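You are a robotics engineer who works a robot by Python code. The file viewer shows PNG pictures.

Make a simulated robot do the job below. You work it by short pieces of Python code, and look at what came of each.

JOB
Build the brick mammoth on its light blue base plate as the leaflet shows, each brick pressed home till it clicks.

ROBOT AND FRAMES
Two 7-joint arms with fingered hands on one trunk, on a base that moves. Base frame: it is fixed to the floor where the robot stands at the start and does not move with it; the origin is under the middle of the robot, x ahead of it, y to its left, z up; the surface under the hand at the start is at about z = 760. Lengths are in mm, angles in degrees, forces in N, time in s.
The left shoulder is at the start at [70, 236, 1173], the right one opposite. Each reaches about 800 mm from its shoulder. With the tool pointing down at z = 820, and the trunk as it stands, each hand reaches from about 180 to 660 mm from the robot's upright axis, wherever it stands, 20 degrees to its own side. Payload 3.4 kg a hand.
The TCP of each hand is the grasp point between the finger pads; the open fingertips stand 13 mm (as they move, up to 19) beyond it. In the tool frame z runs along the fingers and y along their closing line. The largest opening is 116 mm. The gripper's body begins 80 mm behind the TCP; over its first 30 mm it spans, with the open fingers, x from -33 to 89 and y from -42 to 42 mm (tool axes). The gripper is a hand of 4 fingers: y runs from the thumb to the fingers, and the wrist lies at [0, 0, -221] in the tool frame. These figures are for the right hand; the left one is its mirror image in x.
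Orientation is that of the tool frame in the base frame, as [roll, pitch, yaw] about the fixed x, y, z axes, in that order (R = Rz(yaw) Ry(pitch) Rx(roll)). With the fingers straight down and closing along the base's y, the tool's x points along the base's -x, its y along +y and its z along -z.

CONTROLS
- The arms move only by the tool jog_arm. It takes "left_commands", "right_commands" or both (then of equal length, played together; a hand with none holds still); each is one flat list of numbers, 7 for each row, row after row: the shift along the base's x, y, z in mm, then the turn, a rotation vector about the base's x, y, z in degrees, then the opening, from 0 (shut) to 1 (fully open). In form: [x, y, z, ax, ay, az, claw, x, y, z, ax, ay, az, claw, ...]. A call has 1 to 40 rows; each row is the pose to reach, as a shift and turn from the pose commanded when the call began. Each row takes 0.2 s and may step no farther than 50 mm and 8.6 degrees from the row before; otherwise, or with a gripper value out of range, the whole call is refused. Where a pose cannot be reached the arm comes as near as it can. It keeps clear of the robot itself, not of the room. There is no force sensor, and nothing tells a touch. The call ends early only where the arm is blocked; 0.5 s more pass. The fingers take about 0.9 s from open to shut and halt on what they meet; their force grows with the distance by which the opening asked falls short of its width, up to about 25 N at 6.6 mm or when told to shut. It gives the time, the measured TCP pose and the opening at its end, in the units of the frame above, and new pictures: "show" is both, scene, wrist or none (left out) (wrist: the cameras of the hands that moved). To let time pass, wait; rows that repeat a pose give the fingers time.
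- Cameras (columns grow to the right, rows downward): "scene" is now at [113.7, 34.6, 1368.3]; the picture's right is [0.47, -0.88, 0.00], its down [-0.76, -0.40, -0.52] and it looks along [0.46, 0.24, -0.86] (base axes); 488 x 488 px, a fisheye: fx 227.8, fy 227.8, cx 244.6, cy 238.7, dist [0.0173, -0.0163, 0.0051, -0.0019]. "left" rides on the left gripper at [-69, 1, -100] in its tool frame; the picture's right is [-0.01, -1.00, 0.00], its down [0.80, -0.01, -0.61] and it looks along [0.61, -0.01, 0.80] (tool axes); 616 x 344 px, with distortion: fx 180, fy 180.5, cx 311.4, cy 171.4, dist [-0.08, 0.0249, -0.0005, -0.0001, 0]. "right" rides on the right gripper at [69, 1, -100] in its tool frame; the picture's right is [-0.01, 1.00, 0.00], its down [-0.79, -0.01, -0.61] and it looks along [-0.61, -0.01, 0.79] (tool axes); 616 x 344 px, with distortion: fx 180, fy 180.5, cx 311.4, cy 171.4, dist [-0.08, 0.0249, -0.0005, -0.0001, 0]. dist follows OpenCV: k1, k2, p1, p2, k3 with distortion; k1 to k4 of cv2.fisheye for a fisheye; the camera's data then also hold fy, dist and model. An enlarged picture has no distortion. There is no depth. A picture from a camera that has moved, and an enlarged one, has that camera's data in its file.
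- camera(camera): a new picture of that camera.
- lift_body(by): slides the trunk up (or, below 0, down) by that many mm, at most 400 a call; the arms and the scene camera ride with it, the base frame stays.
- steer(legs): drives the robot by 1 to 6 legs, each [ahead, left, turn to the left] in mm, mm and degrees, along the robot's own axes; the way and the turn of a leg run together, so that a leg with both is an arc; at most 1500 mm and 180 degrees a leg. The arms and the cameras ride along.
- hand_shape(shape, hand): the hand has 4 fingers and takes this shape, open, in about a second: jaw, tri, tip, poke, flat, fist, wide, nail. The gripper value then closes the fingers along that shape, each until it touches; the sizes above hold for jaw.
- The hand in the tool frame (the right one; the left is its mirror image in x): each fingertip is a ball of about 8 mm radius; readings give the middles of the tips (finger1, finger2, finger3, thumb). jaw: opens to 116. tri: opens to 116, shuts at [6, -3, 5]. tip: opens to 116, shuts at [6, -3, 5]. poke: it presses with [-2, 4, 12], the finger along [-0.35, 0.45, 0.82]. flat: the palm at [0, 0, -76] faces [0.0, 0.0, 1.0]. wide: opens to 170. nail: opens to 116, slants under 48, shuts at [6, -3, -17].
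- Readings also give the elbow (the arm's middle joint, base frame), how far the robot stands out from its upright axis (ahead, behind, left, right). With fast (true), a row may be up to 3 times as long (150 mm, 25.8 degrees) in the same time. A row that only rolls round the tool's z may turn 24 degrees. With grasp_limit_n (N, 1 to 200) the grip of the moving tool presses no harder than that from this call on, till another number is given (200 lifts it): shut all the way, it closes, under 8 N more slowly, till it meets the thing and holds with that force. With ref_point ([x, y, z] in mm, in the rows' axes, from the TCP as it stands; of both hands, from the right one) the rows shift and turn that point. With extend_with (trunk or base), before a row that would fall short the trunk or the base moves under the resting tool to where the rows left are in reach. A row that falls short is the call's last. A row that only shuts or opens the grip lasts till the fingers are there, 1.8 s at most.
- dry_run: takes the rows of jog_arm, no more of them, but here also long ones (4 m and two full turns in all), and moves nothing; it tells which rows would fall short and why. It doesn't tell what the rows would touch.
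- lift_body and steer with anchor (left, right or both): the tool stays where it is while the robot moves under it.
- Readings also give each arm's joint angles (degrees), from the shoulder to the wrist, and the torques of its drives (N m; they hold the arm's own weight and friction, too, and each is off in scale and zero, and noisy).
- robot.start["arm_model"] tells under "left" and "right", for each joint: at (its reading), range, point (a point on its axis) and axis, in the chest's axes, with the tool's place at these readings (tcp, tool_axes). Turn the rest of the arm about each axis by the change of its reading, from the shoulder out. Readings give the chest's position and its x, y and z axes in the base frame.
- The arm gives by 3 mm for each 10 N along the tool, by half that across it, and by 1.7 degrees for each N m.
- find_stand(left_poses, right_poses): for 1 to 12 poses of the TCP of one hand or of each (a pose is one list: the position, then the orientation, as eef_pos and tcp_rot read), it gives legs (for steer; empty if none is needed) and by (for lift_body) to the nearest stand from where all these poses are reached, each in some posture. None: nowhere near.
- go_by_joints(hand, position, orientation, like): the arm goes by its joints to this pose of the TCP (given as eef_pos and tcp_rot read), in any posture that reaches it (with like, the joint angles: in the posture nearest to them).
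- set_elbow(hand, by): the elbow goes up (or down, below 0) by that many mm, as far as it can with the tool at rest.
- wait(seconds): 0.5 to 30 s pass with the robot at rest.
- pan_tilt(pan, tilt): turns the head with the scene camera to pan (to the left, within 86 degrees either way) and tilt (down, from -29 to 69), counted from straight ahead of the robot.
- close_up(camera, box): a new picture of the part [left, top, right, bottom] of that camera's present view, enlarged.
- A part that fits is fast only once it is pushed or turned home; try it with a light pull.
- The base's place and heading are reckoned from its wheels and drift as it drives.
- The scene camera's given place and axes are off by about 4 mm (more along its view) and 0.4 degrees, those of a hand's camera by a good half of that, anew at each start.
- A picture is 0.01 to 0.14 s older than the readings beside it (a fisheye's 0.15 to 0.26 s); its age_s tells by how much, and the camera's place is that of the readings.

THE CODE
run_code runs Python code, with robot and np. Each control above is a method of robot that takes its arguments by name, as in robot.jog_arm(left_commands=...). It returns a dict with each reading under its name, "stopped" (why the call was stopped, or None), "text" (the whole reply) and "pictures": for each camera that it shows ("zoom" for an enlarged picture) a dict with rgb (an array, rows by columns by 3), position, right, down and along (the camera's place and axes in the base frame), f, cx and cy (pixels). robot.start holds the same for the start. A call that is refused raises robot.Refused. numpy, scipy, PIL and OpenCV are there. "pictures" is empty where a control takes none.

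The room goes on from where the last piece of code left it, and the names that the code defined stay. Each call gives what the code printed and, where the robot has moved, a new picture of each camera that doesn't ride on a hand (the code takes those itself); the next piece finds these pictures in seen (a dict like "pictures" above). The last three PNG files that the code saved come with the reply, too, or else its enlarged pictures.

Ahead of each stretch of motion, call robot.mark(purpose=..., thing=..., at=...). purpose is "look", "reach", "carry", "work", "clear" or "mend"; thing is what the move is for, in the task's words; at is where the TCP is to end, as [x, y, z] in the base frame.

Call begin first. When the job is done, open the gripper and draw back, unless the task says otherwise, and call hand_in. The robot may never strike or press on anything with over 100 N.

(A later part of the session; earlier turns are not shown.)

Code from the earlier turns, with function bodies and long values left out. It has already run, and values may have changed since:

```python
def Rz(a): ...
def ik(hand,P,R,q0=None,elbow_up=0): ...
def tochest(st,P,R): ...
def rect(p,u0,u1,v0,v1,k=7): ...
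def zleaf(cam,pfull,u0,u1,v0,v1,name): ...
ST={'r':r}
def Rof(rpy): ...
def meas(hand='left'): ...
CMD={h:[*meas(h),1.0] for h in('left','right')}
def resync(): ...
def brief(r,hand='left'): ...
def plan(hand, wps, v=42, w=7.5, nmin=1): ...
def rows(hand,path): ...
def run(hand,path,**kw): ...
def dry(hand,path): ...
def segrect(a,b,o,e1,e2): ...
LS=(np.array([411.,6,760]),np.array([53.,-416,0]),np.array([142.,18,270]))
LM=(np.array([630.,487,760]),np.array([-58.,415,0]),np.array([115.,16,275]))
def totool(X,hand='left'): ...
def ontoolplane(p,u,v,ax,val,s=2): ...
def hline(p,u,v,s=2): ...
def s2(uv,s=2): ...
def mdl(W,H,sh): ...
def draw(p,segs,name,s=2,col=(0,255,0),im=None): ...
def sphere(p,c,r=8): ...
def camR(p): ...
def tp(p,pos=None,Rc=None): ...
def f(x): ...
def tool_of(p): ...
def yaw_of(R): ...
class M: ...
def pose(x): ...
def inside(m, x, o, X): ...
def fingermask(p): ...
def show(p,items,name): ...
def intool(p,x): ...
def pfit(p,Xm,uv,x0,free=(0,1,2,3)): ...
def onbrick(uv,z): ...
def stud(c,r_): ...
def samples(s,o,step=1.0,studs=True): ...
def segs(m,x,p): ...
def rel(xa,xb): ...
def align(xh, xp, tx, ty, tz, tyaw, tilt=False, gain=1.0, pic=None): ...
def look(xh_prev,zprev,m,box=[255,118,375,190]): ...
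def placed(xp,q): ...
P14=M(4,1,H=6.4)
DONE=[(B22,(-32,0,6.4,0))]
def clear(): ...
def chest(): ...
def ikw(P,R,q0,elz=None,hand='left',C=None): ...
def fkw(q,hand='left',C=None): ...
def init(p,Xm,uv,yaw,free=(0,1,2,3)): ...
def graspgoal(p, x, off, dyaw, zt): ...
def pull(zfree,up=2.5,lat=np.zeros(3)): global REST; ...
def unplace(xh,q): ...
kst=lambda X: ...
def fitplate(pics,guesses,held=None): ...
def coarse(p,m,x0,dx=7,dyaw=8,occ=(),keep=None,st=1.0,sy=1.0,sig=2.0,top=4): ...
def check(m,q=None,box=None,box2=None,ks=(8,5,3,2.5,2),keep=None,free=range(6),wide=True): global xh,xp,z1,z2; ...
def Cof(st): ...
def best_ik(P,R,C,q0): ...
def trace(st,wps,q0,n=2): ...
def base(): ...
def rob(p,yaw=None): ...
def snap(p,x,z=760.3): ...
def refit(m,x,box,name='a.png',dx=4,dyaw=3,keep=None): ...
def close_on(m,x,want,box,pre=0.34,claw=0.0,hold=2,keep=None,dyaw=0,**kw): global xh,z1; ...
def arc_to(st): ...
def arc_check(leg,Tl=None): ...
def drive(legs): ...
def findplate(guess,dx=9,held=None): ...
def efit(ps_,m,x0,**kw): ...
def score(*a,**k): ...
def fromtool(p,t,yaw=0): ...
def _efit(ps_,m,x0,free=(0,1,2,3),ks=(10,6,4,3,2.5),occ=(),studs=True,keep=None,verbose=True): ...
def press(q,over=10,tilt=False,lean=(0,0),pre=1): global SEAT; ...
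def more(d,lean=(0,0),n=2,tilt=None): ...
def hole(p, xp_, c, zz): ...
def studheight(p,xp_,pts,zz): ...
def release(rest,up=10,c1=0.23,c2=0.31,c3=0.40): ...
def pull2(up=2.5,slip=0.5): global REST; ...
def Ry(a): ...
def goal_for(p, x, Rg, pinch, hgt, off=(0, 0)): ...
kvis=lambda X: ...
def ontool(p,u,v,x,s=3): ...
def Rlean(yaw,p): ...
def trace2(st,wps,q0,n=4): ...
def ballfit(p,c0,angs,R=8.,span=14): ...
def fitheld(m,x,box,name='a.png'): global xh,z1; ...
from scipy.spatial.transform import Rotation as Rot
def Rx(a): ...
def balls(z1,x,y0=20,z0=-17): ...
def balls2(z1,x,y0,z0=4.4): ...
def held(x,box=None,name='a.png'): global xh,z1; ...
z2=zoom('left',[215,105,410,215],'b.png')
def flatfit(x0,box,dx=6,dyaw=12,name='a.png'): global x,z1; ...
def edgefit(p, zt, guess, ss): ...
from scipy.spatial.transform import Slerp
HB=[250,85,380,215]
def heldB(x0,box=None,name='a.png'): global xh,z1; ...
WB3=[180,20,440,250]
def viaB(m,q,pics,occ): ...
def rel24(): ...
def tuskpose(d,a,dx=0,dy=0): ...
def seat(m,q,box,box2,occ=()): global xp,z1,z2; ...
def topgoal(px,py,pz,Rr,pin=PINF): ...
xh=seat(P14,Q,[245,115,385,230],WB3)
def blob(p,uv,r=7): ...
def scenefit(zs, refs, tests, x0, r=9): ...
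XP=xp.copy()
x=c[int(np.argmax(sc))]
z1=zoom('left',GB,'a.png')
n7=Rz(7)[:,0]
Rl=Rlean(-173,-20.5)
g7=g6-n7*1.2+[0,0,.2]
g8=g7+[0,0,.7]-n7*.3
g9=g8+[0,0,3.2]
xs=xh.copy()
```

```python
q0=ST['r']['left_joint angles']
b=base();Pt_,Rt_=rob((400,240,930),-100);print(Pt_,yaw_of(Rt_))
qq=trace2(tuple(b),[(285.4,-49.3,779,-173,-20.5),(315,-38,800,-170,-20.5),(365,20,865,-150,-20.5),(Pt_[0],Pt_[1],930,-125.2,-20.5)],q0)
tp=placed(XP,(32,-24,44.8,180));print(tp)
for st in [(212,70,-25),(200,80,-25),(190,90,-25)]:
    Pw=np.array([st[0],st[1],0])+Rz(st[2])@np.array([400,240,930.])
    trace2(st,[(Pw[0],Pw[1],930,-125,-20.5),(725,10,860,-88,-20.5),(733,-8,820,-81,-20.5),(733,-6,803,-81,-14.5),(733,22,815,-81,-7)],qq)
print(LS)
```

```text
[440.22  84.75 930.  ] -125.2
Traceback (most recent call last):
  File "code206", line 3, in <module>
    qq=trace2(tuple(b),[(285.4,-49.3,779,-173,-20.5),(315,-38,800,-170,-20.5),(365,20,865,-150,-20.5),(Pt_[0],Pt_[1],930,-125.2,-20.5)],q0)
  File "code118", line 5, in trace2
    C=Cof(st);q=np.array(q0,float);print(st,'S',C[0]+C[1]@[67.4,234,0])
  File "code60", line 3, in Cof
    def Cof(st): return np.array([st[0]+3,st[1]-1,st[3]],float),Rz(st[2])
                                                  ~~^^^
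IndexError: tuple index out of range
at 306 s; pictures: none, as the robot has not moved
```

```python
qq=trace2(tuple(b)+(1174,),[(285.4,-49.3,779,-173,-20.5),(315,-38,800,-170,-20.5),(365,20,865,-150,-20.5),(Pt_[0],Pt_[1],930,-125.2,-20.5)],q0)
tp=placed(XP,(32,-24,44.8,180));print(tp)
for st in [(212,70,-25),(200,80,-25),(190,90,-25)]:
    Pw=np.array([st[0],st[1],0])+Rz(st[2])@np.array([400,240,930.])
    trace2(st+(1174,),[(Pw[0],Pw[1],930,-125,-20.5),(725,10,860,-88,-20.5),(733,-8,820,-81,-20.5),(733,-6,803,-81,-14.5),(733,22,815,-81,-7)],qq)
print(LS)
```

```text
(np.float64(-23.9), np.float64(37.9), np.float64(-25.2), 1174) S [ 139.72  219.93 1174.  ]
   (285.4, -49.3, 779, -173, -20.5) err 0.0 [  78.   15. -118.  119. -129.   87.   57.] el [ 396.  150. 1105.] wr [208. -59. 986.] LS 213 LM 493
   (315, -38, 800, -170, -20.5) err 0.0 [  82.   20. -117.  121. -125.   85.   55.] el [ 406.  173. 1128.] wr [ 239.  -51. 1007.] LS 219 LM 478
   (365, 20, 865, -150, -20.5) err 0.0 [  97.   34. -118.  128. -110.   86.   62.] el [ 414.  237. 1192.] wr [ 298.  -19. 1072.] LS 234 LM 453
   (np.float64(440.2178509620253), np.float64(84.74677596581563), 930, -125.2, -20.5) err 0.0 [ 111.   49. -120.  123.  -96.   89.   62.] el [ 393.  311. 1233.] wr [ 396.   21. 1137.] LS 191 LM 447
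[733.73 -11.39 804.24  98.95  -0.13  -0.39]
(212, 70, -25, 1174) S [ 374.98  252.59 1174.  ]
   (np.float64(675.9514976324278), np.float64(118.46656419251624), 930, -125, -20.5) err 0.0 [ 111.   49. -120.  123.  -96.   89.   62.] el [ 628.  345. 1233.] wr [ 632.   55. 1137.] LS 137 LM 279
   (725, 10, 860, -88, -20.5) err 0.0 [  95.   19. -118.   77.  -82.   86.   81.] el [ 645.  201. 1186.] wr [ 728.  -67. 1067.] LS 164 LM 352
   (733, -8, 820, -81, -20.5) err 0.0 [  88.   13. -117.   63.  -81.   85.   83.] el [ 637.  172. 1152.] wr [ 745.  -85. 1027.] LS 151 LM 368
   (733, -6, 803, -81, -14.5) err 0.0 [  87.   18. -117.   69.  -84.   78.   84.] el [ 643.  195. 1150.] wr [ 742.  -61. 1017.] LS 155 LM 344
   (733, 22, 815, -81, -7) err 0.0 [  91.   31. -117.   85.  -87.   71.   87.] el [ 650.  256. 1167.] wr [ 737.   -5. 1035.] LS 171 LM 296
(200, 80, -25, 1174) S [ 362.98  262.59 1174.  ]
   (np.float64(663.9514976324278), np.float64(128.46656419251624), 930, -125, -20.5) err 0.0 [ 111.   49. -120.  123.  -96.   89.   62.] el [ 616.  355. 1233.] wr [ 620.   65. 1137.] LS 133 LM 279
   (725, 10, 860, -88, -20.5) err 0.0 [  94.   17. -118.   71.  -81.   87.   78.] el [ 630.  197. 1182.] wr [ 728.  -67. 1067.] LS 160 LM 358
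   (733, -8, 820, -81, -20.5) err 0.0 [  87.   10. -117.   56.  -80.   86.   79.] el [ 619.  166. 1147.] wr [ 745.  -85. 1027.] LS 141 LM 377
   (733, -6, 803, -81, -14.5) err 0.0 [  87.   15. -117.   63.  -82.   78.   81.] el [ 627.  191. 1146.] wr [ 742.  -61. 1017.] LS 147 LM 352
   (733, 22, 815, -81, -7) err 0.0 [  90.   28. -117.   79.  -85.   71.   84.] el [ 638.  253. 1165.] wr [ 737.   -5. 1035.] LS 167 LM 302
(190, 90, -25, 1174) S [ 352.98  272.59 1174.  ]
   (np.float64(653.9514976324278), np.float64(138.46656419251624), 930, -125, -20.5) err 0.0 [ 111.   49. -120.  123.  -96.   89.   62.] el [ 606.  365. 1233.] wr [ 610.   75. 1137.] LS 132 LM 279
   (725, 10, 860, -88, -20.5) err 0.0 [  93.   14. -118.   65.  -80.   87.   76.] el [ 616.  194. 1178.] wr [ 728.  -67. 1067.] LS 154 LM 364
   (733, -8, 820, -81, -20.5) err 0.0 [  85.    6. -117.   48.  -79.   86.   75.] el [ 601.  159. 1141.] wr [ 745.  -85. 1027.] LS 130 LM 387
   (733, -6, 803, -81, -14.5) err 0.0 [  86.   12. -117.   56.  -81.   79.   78.] el [ 612.  186. 1141.] wr [ 742.  -61. 1017.] LS 139 LM 360
   (733, 22, 815, -81, -7) err 0.0 [  90.   26. -116.   75.  -84.   71.   82.] el [ 627.  249. 1162.] wr [ 737.   -5. 1035.] LS 164 LM 307
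(array([411.,   6., 760.]), array([  53., -416.,    0.]), array([142.,  18., 270.]))
at 306 s; pictures: none, as the robot has not moved
```

```python
robot.mark(purpose='carry',thing='second white plate (tusk)',at=list(Pt_))
path=[(g9+[0,0,6],Rl,0.)]
CM=[a.copy() if hasattr(a,'copy') else a for a in CMD['left']]
CMD['left']=[path[0][0],Rl,0.]
path+=plan('left',[((315,-38,802),Rlean(-170,-20.5),0.),((365,20,865),Rlean(-150,-20.5),0.),(Pt_,Rlean(-125.2,-20.5),0.)],v=30,w=6)
CMD['left']=CM
r=run('left',path);clear()
z_,x0=look(xh,z1,P14,HB);heldB(x0)
leg=arc_to((212,70,-25));print(leg);arc_check(leg)
```

```text
t 308.3 stopped None pos [440.6, 85.2, 929.8] rot [179.7, 20.2, -125.4] w 15.7
 q [88.1, 54.3, -94.9, 123.8, -104.9, 102.8, 58.7] elbow [391.2, 324.7, 1165.6] chest [-22.7, 31.7, 1174.2] base [-23.9, 37.9, -25.2]
 tq [9.68, -0.72, 4.22, 0.41, -0.26, 0.25, 0.03] tips [[-19.0, 5.2, -0.3], [18.5, 13.4, 3.1], [19.4, -13.5, 4.0], [-18.8, -9.7, 1.8]]
 clearance (axis) steg fore 189 upper 367 hand 87 | mam fore 416 upper 416 hand 472
part [439.91  80.59 915.24  54.49   1.28   3.19] [0.59 0.88 0.88 0.88 0.88 0.88]
 in tool [ 7.71  0.11 12.42] rel yaw/tilt [179.41 -23.62  -1.28]
 far pair in part [-13.65   0.33   2.78] near [21.34  0.69 18.08]
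[np.float64(200.00697975926892), np.float64(129.13746783642225), np.float64(0.1999999999999993)]
min: column, hand-mam, cam-mam, hand-steg, cam-steg, right-steg, relbow-wall [ 47. 378. 354.  76. 108. 290. 183.]
at 309 s; pictures: scene, a.png
```

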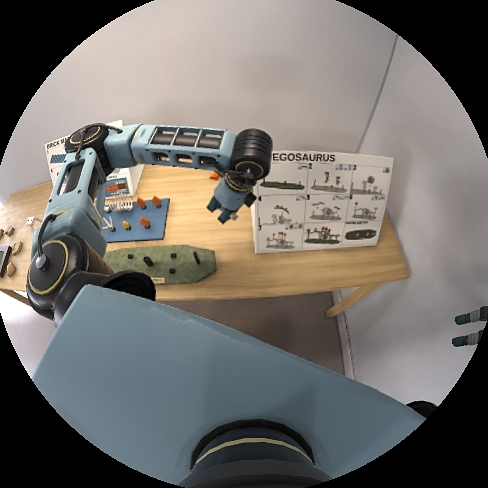

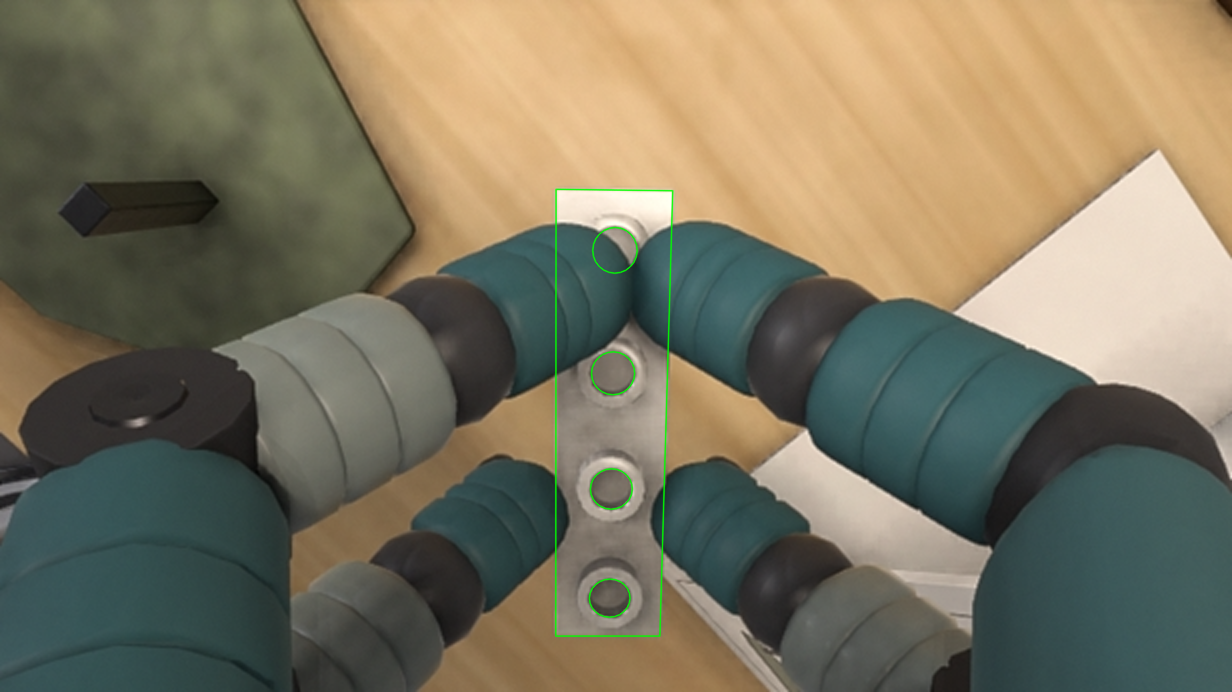

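```python
def drive_clear(sts):
    b=base();Pl,Rm=meas();loc=lambda X:Rz(-b[2])@(np.array(X)-[b[0],b[1],0])
    A=[loc(Pl),loc(Pl-Rm[:,2]*221),loc(ST['r']['left_elbow'])];cur=b;out=[]
    for st in sts:
        for t in np.linspace(0,1,21):
            s=np.array(cur)*(1-t)+np.array(st)*t;W=[np.array([s[0],s[1],0])+Rz(s[2])@a for a in A]
            out.append((segrect(W[0],W[1],*LS),segrect(W[1],W[2],*LS),segrect(W[0],W[1],*LM),segrect(W[1],W[2],*LM)))
        cur=st
    print(sts,np.min(out,0).round(0))
drive_clear([(212,70,-25)]);drive_clear([(130,110,-25),(212,70,-25)]);drive_clear([(150,120,-25),(212,80,-25)]);drive_clear([(210,110,-25)]);drive_clear([(212,130,-25)])
trace2((215,125,-25,1174),[(679,173,930,-125,-20.5),(725,10,860,-88,-20.5),(733,-8,820,-81,-20.5),(733,-6,803,-81,-14.5),(733,22,815,-81,-7)],qq)
```

```text
[(212, 70, -25)] [ 48. 109. 378. 228.]
[(130, 110, -25), (212, 70, -25)] [ 84. 125. 349. 228.]
[(150, 120, -25), (212, 80, -25)] [ 84. 126. 335. 222.]
[(210, 110, -25)] [ 68. 116. 338. 207.]
[(212, 130, -25)] [ 76. 121. 318. 196.]
(215, 125, -25, 1174) S [ 377.98  307.59 1174.  ]
   (679, 173, 930, -125, -20.5) err 0.0 [ 111.   49. -120.  123.  -96.   89.   62.] el [ 631.  399. 1233.] wr [ 635.  110. 1137.] LS 160 LM 251
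   (725, 10, 860, -88, -20.5) err 0.0 [  93.    7. -118.   62.  -77.   87.   79.] el [ 631.  200. 1177.] wr [ 728.  -67. 1067.] LS 159 LM 353
   (733, -8, 820, -81, -20.5) err 0.0 [  84.   -0. -115.   44.  -80.   88.   78.] el [ 611.  168. 1133.] wr [ 745.  -85. 1027.] LS 134 LM 374
   (733, -6, 803, -81, -14.5) err 0.0 [  81.    7. -108.   54.  -88.   84.   81.] el [ 626.  201. 1123.] wr [ 742.  -61. 1017.] LS 144 LM 337
   (733, 22, 815, -81, -7) err 0.0 [  84.   22. -107.   74.  -90.   77.   87.] el [ 648.  267. 1140.] wr [ 737.   -5. 1035.] LS 169 LM 276
at 309 s; pictures: none, as the robot has not moved
```

```python
b=base();l1=arc_to((140,112,-25));d=Rz(25)@np.array([212-140,76-112,0]);l2=[d[0],d[1],0];print(l1,l2)
robot.mark(purpose='carry',thing='second white plate (tusk)',at=[676,124,930])
r=drive([l1,l2]);clear()
z_,x0=look(xh,z1,P14,HB);heldB(x0)
xp=findplate(XP,dx=14,held=(P14,xh))
```

```text
[np.float64(116.9896083276044), np.float64(136.6290027606415), np.float64(0.1999999999999993)] [np.float64(80.46841808930398), np.float64(-2.1985654879890384), 0]
t 318.9 stopped None pos [675.8, 121.8, 929.2] rot [179.8, 20.5, -125.5] w 15.7
 q [88.0, 54.3, -94.9, 123.9, -105.0, 102.9, 58.9] elbow [627.7, 363.0, 1166.3] chest [215.6, 70.1, 1174.6] base [211.1, 71.8, -25.1]
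 tq [9.41, -0.15, 4.5, 0.91, -0.19, 0.2, 0.0] tips [[-19.0, 5.2, -0.3], [18.5, 13.4, 3.1], [19.4, -13.5, 4.0], [-18.8, -9.7, 1.8]]
 clearance (axis) steg fore 136 upper 315 hand 115 | mam fore 225 upper 225 hand 375
part [675.21 117.17 916.26  54.45  -1.02   2.72] [0.97 0.97 0.97 0.97 0.97 0.97]
 in tool [ 7.56 -0.23 12.25] rel yaw/tilt [-179.49  -23.29    1.33]
 far pair in part [-13.7    0.57   2.66] near [21.38  0.26 17.76]
plate [750.48  19.21 760.64 -81.33   0.     0.  ] score 0.88
at 322 s; pictures: scene, a.png, b.png
```

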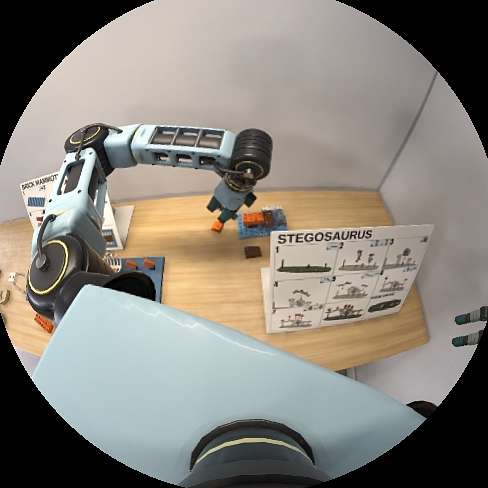

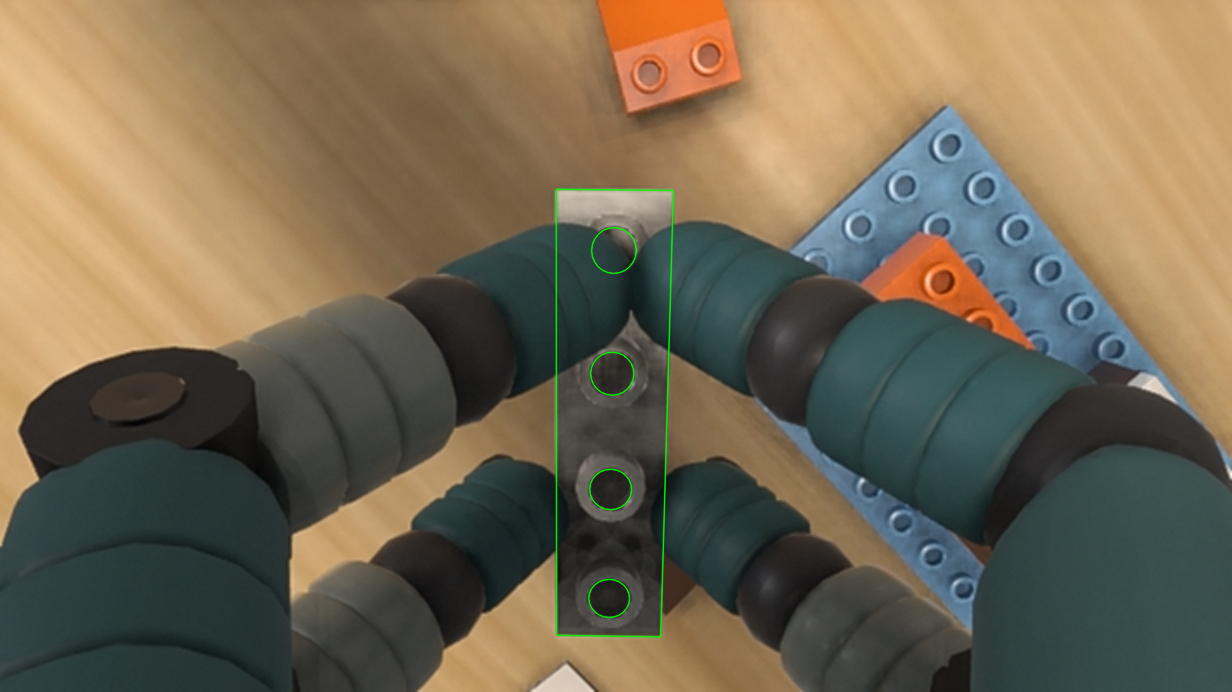

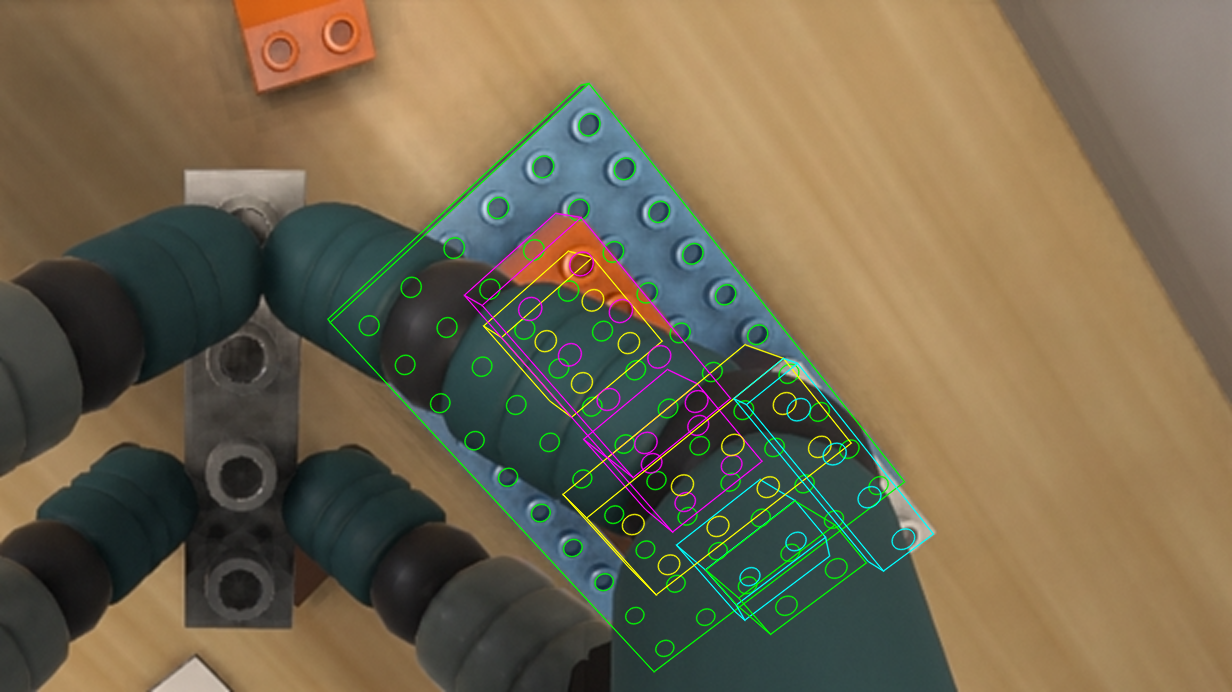

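```python
xq=xh.copy();xq[4]=0;xq[5]=2.2
g,Rg=align(xq,xp,32,-24,59,180,tilt=True);print(g,yaw_of(Rg),np.degrees(np.arcsin(Rg[2,0])))
robot.mark(purpose='carry',thing='second white plate (tusk)',at=list(g))
Rm=Slerp([0,1],Rot.from_matrix([CMD['left'][1],Rg]))([.9]).as_matrix()[0]
path=plan('left',[(g+[-4,12,40],Rm,0.),(g,Rg,0.)],v=32,w=6.5)
r=run('left',path);clear()
q=(32,-24,44.8,180)
check(P14,q,box=HB,box2=WB3);xq=rel24()
```

```text
shift [  54.39 -133.4   -96.52] turn [ 2.19 -0.52 44.22]
[730.19 -11.6  832.68] -81.2784261730358 -22.699999115741814
t 324.2 stopped None pos [730.9, -12.8, 833.6] rot [179.8, 22.9, -81.1] w 15.7
 q [77.8, 14.3, -96.6, 61.3, -98.9, 98.6, 82.7] elbow [631.8, 177.9, 1117.1] chest [213.6, 69.4, 1176.6] base [210.9, 71.9, -25.1]
 tq [13.44, -0.31, 3.69, 0.96, -0.17, 0.19, 0.02] tips [[-19.0, 5.2, -0.3], [18.5, 13.4, 3.1], [19.4, -13.5, 4.0], [-18.8, -9.7, 1.8]]
 clearance (axis) steg fore 142 upper 193 hand 175 | mam fore 354 upper 354 hand 509
plate [751.52  19.48 760.4  -81.21  -0.15  -0.08] score 0.96
part [733.52 -15.18 818.04  98.87  -1.16   0.25] score [0.9 0.9 0. ]
 in tool [ 7.17 -0.3  11.86] rel yaw/tilt [-179.38  -23.14    1.33]
REL [ 31.59 -23.23  57.54] [-179.92   -0.17    1.31]
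via orange 2x4: [ 31.29 -22.81  57.1 ] [-179.73   -0.17    1.31] its own offset [-31.63  -0.21  26.04] [-0.19  0.   -0.  ]
at 325 s; pictures: scene, a.png, b.png
```

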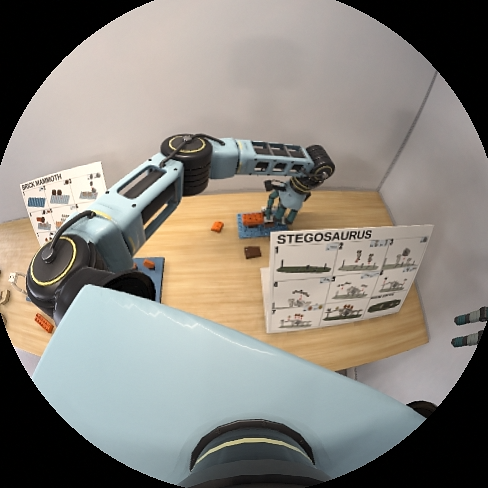

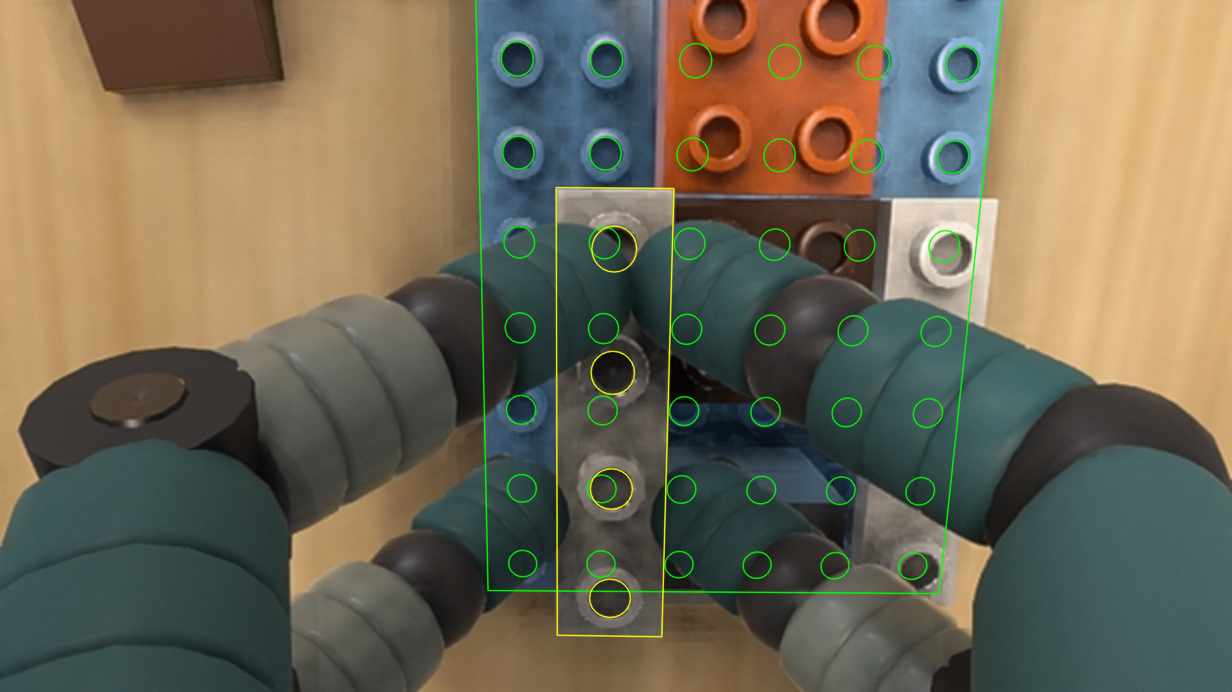

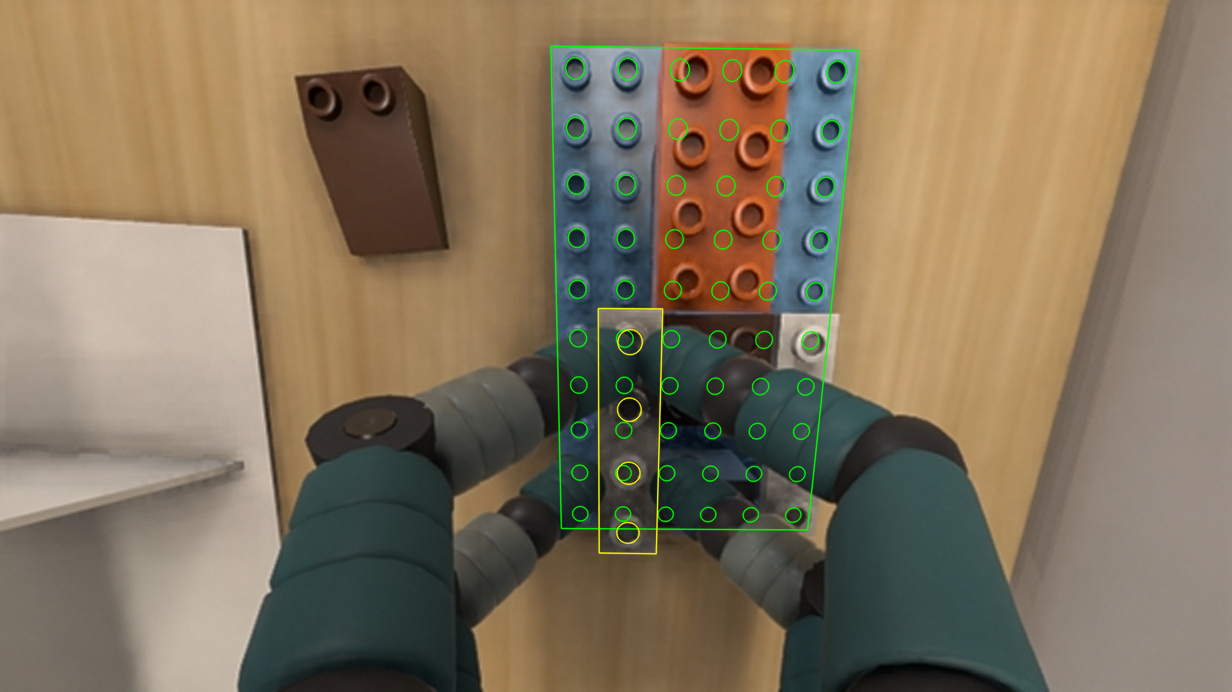

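```python
print([(q_) for m_,q_ in DONE])
xb=efit([z1,z2],P14,placed(xp,(32,24,44.8,180)),free=(0,1,3),ks=(5,3,2.5,2),verbose=False);print('tusk1',*rel(xb,xp))
Pt,Rt=tool_of(z1);t_,R_=pose(xp)
def onplane(p,u,v,xt):
    d=camR(p)@np.array([(u/2-p['cx'])/p['f'],(v/2-p['cy'])/p['f'],1.]);o=(p['position']-Pt)@Rt;d=d@Rt
    return o+d*(xt-o[0])/d[0]
for u,v,xt in [(770,545,19),(800,575,19),(880,640,19),(800,340,-19),(1100,430,-19)]:
    a=onplane(z1,u,v,xt);print(a,'plate',(Pt+Rt@a-t_)@R_)
```

```text
[(-32, 0, 6.4, 0), (16, 0, 6.4, 0), (64, 0, 6.4, 0), (56, 0, 25.6, 0), (16, 0, 25.6, 0), (-32, 0, 25.6, 0), (32, 24, 44.8, 180)]
tusk1 [32.07 24.61 44.8 ] [179.99   0.    -0.  ]
[ 19.   -22.75  -2.82] plate [48.22 -0.79 66.47]
[ 19.   -25.95  -8.81] plate [50.56  2.4  71.99]
[ 19.   -34.06 -20.41] plate [55.09 10.49 82.67]
[-19.   -20.1  -11.38] plate [16.57 -3.47 89.18]
[-19.   -45.89 -27.96] plate [ 23.05  22.29 104.48]
at 325 s; pictures: none, as the robot has not moved
```

```python
g,Rg=align(xh,xp,32.2,-24,51.2,180)
robot.mark(purpose='carry',thing='second white plate (tusk)',at=list(g))
r=run('left',plan('left',[(g,Rg,0.)],nmin=2))
check(P14,q,box=HB,box2=WB3);xq=rel24()
```

```text
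shift [-0.68 -0.73 -6.33] turn [ 0.    0.   -0.08]
t 326.2 stopped None pos [729.8, -12.6, 826.7] rot [180.0, 22.9, -81.2] w 15.7
 q [77.2, 13.8, -96.9, 60.5, -99.2, 97.9, 82.5] elbow [629.7, 177.6, 1109.8] chest [213.6, 69.5, 1176.6] base [210.9, 71.9, -25.1]
 tq [13.66, -1.24, 3.77, 0.59, -0.11, 0.24, 0.02] tips [[-19.0, 5.2, -0.3], [18.5, 13.4, 3.1], [19.4, -13.5, 4.0], [-18.8, -9.7, 1.8]]
plate [751.31  20.37 759.74 -81.23  -0.19   0.15] score 0.95
part [732.69 -15.45 811.29  98.69  -0.61   0.26] score [0.92 0.92 0.92]
 in tool [ 7.09 -0.21 11.75] rel yaw/tilt [-179.71  -23.13    0.79]
REL [ 32.43 -24.02  51.55] [179.93  -0.4    0.8 ]
via orange 2x4: [ 32.28 -23.65  51.04] [-179.85   -0.4     0.8 ] its own offset [-31.76  -0.13  26.11] [-0.22  0.    0.  ]
at 327 s; pictures: scene, a.png, b.png
```

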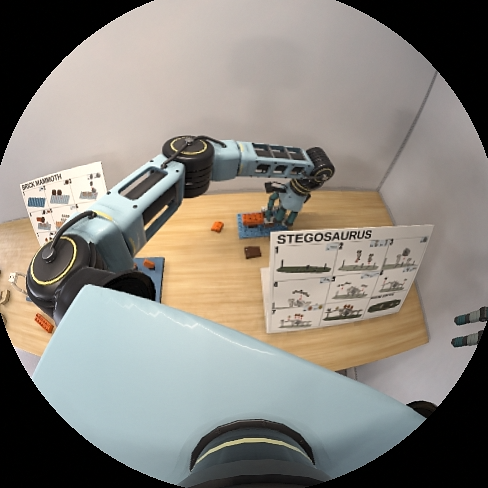

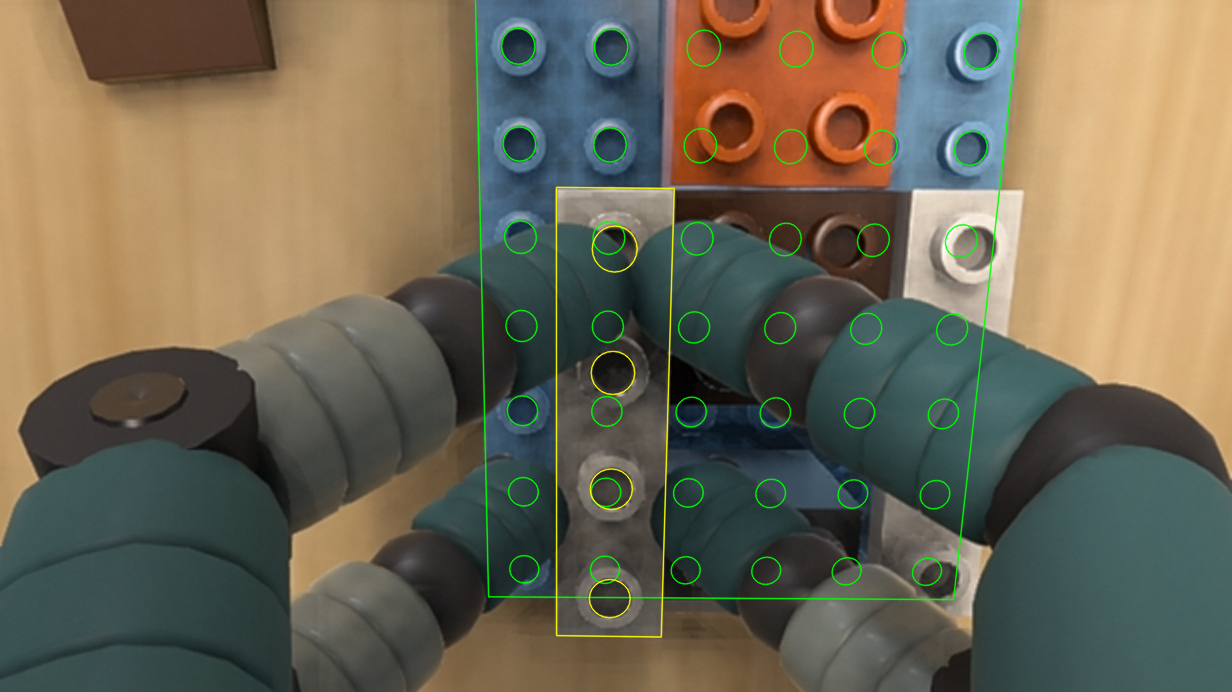

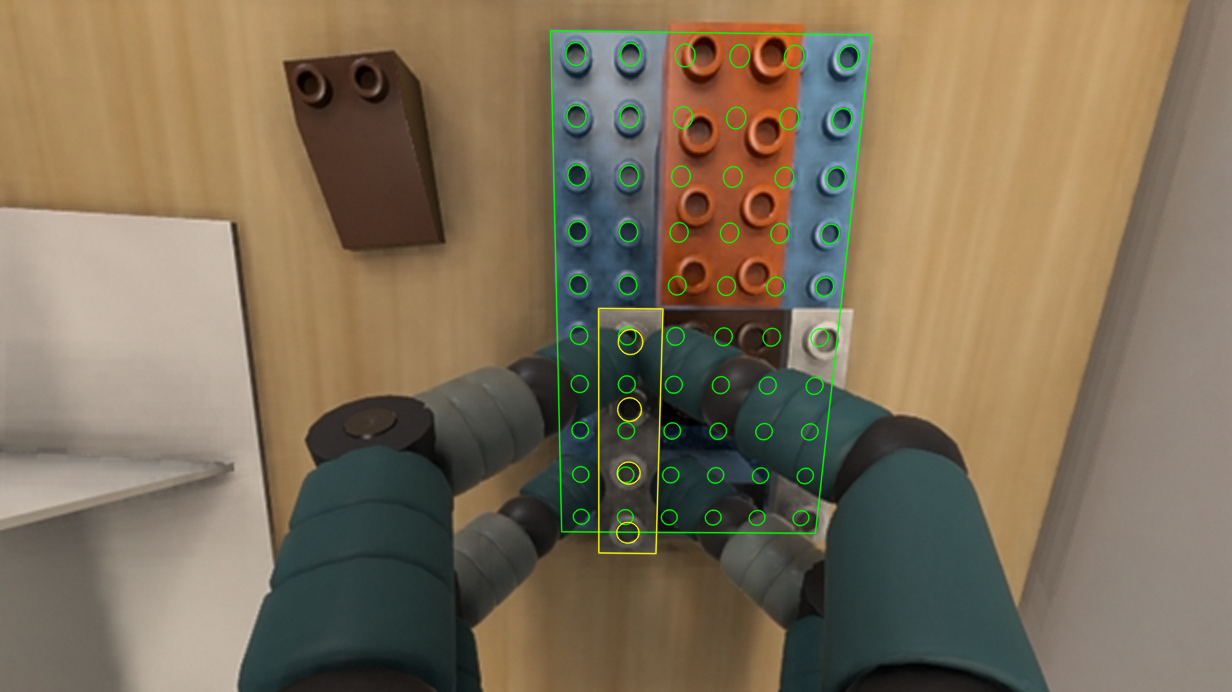

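```python
R0=CMD['left'][1].copy();Rp=pose(xp)[1];PINH=np.array([19.1,.4,3.]);PV=CMD['left'][0]+R0@PINH+Rp@np.array([-.1,-.1,0])-[0,0,.1]
robot.mark(purpose='work',thing='second white plate (tusk)',at=list(tuskpose(7,8)[0]))
r=run('left',[tuskpose(d,a) for d,a in [(.8,0),(2.3,.5),(3.8,2.5),(4.8,5.5),(6.5,8)]])
check(P14,q,box=HB,box2=WB3);xq=rel24()
```

```text
t 328.6 stopped None pos [729.8, -11.1, 820.7] rot [-179.7, 14.9, -81.2] w 15.8
 q [76.4, 21.5, -95.1, 70.9, -100.4, 91.2, 85.3] elbow [640.1, 214.0, 1111.2] chest [212.1, 69.1, 1175.0] base [210.9, 71.9, -25.1]
 tq [11.47, 0.34, 3.18, 0.4, -0.42, -0.22, -0.02] tips [[-19.0, 5.2, -0.3], [18.5, 13.4, 3.1], [19.4, -13.5, 4.0], [-18.8, -9.7, 1.8]]
plate [751.48  20.82 760.98 -81.64   0.2    0.22] score 0.98
part [732.29 -14.67 809.03  98.07  -1.45  -0.65] score [0.9 0.9 0.9]
 in tool [ 5.89 -0.1  10.03] rel yaw/tilt [179.64 -14.34   1.28]
REL [ 32.13 -23.98  48.26] [179.69   0.42   1.26]
via orange 2x4: [ 32.02 -24.02  47.94] [179.7    0.42   1.26] its own offset [-31.88   0.06  25.92] [-0.01 -0.    0.  ]
at 329 s; pictures: scene, a.png, b.png
```

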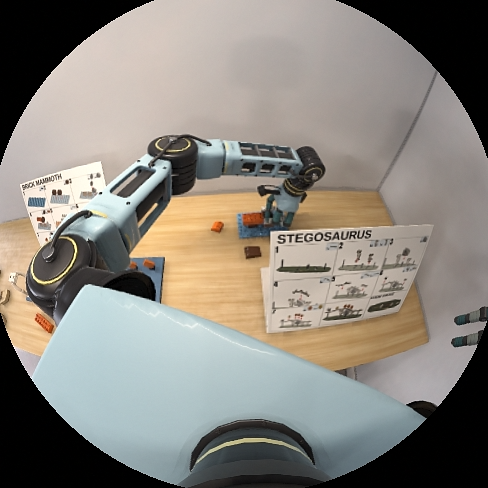

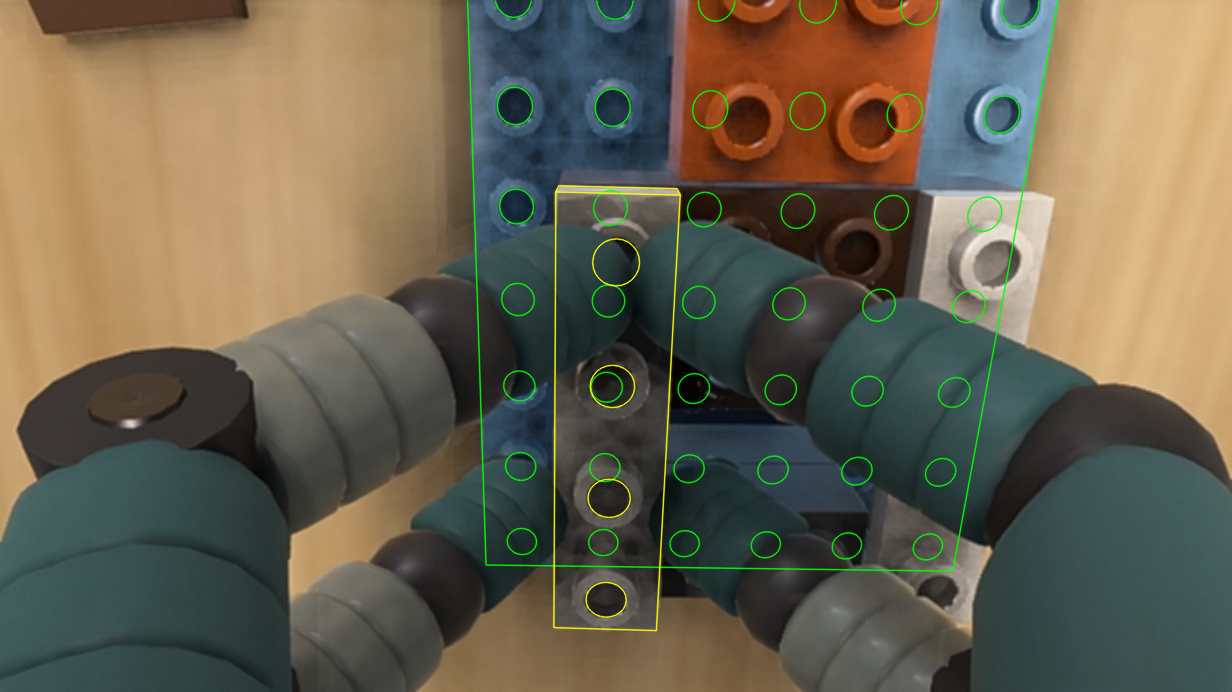

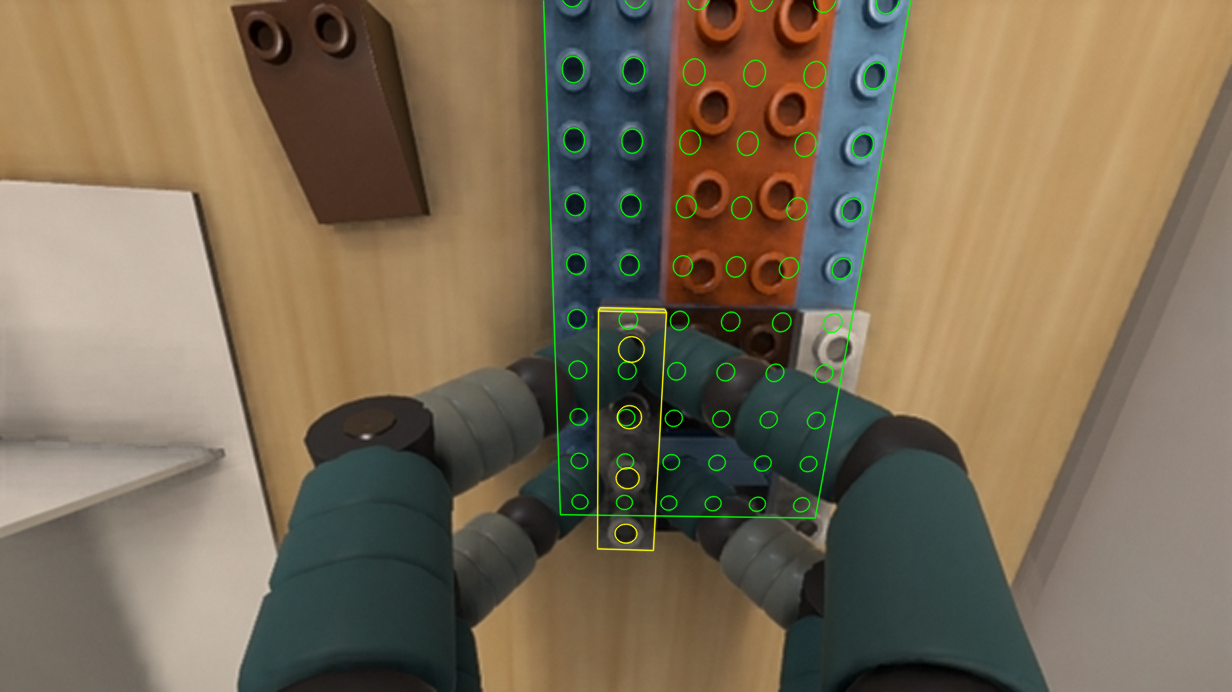

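```python
robot.mark(purpose='work',thing='second white plate (tusk)',at=list(tuskpose(15.5,8.3)[0]))
r=run('left',[tuskpose(d,a) for d,a in [(9,8.3),(11.5,8.3),(13.7,8.3),(15.5,8.3)]])
check(P14,q,box=HB,box2=WB3);xq=rel24()
```

```text
t 329.8 stopped None pos [730.3, -9.9, 816.4] rot [-179.7, 14.3, -80.9] w 16.3
 q [76.0, 21.5, -95.1, 70.5, -100.7, 90.3, 85.1] elbow [640.3, 213.8, 1109.0] chest [210.5, 70.7, 1175.9] base [210.9, 72.0, -25.1]
 tq [6.33, -1.03, 0.37, 0.73, -0.23, -1.91, -0.19] tips [[-19.0, 5.2, -0.3], [19.2, 13.5, 4.1], [19.3, -12.3, 2.3], [-18.8, -9.7, 1.8]]
plate [752.76  19.16 759.85 -81.57   0.18  -0.03] score 0.98
part [733.56 -16.15 805.55  97.92  -1.63   0.06] score [0.92 0.92 0.92]
 in tool [5.97 0.32 9.6 ] rel yaw/tilt [179.29 -14.18   1.26]
REL [ 32.14 -24.02  45.75] [179.5   -0.04   1.45]
via orange 2x4: [ 32.01 -24.03  45.31] [179.56  -0.04   1.45] its own offset [-31.85   0.07  26.04] [-0.06 -0.   -0.  ]
at 330 s; pictures: scene, a.png, b.png
```

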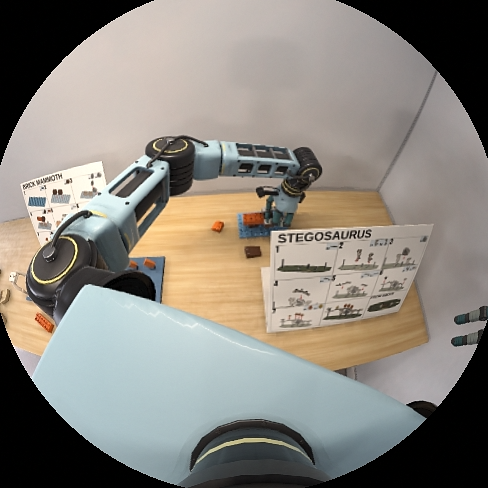

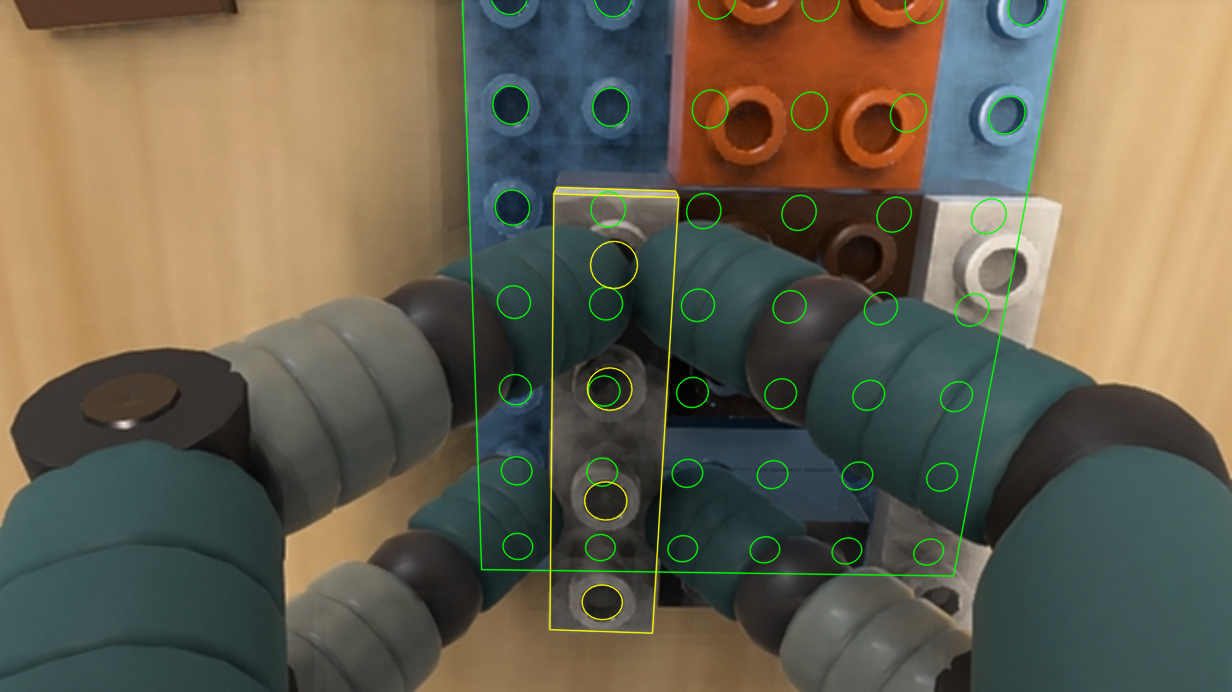

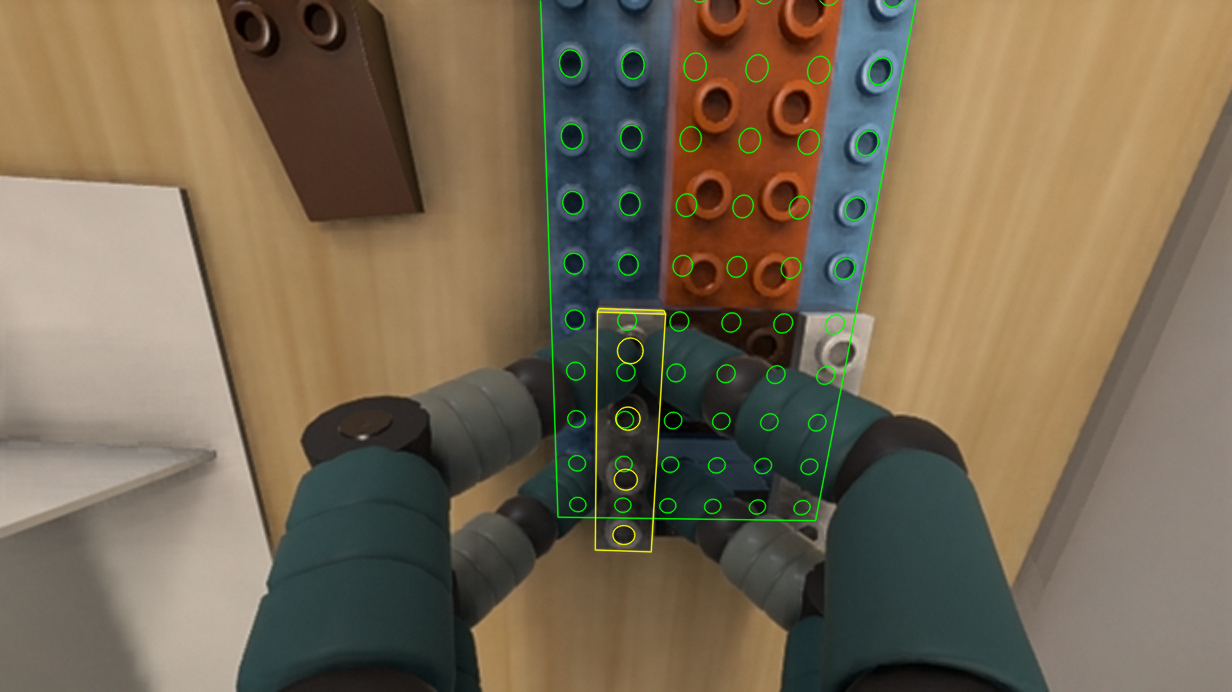

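```python
P4,R4,_=tuskpose(5.4,8.3)
robot.mark(purpose='clear',thing='second white plate (tusk)',at=list(P4+[0,0,20]))
path=[tuskpose(11,8.3),tuskpose(7,8.3),(P4,R4,0.),(P4,R4,.16),(P4+[0,0,1.5],R4,.21),(P4+[0,0,9],R4,.24),(P4+[0,0,19],R4,.24)]
r=run('left',path,grasp_limit_n=200)
xs2=seat(P14,q,HB,WB3)
xb=efit([z1,z2],P14,placed(xp,(32,24,44.8,180)),free=range(6),ks=(5,3,2.5,2),verbose=False);print('tusk1',*rel(xb,xp))
```

```text
t 331.8 stopped None pos [730.9, -10.2, 839.3] rot [179.9, 14.5, -81.5] w 27.2
 q [78.0, 22.8, -94.1, 73.3, -99.4, 92.8, 85.6] elbow [641.6, 218.3, 1116.7] chest [212.9, 69.9, 1175.5] base [210.9, 71.9, -25.1]
 tq [13.45, -1.09, 4.16, 0.71, -0.04, 0.21, -0.02] tips [[-19.3, 21.0, 4.0], [18.6, 21.4, 5.5], [19.5, -21.4, 4.1], [-17.8, -21.0, 4.3]]
plate [753.24  19.24 759.81 -83.16   0.25   0.05] score 0.98
REL [ 31.48 -23.67  47.12] [179.63  -0.75   0.39] score 0.97
tusk1 [32.01 24.55 44.52] [179.99   0.05  -0.03]
at 332 s; pictures: scene, a.png, b.png
```

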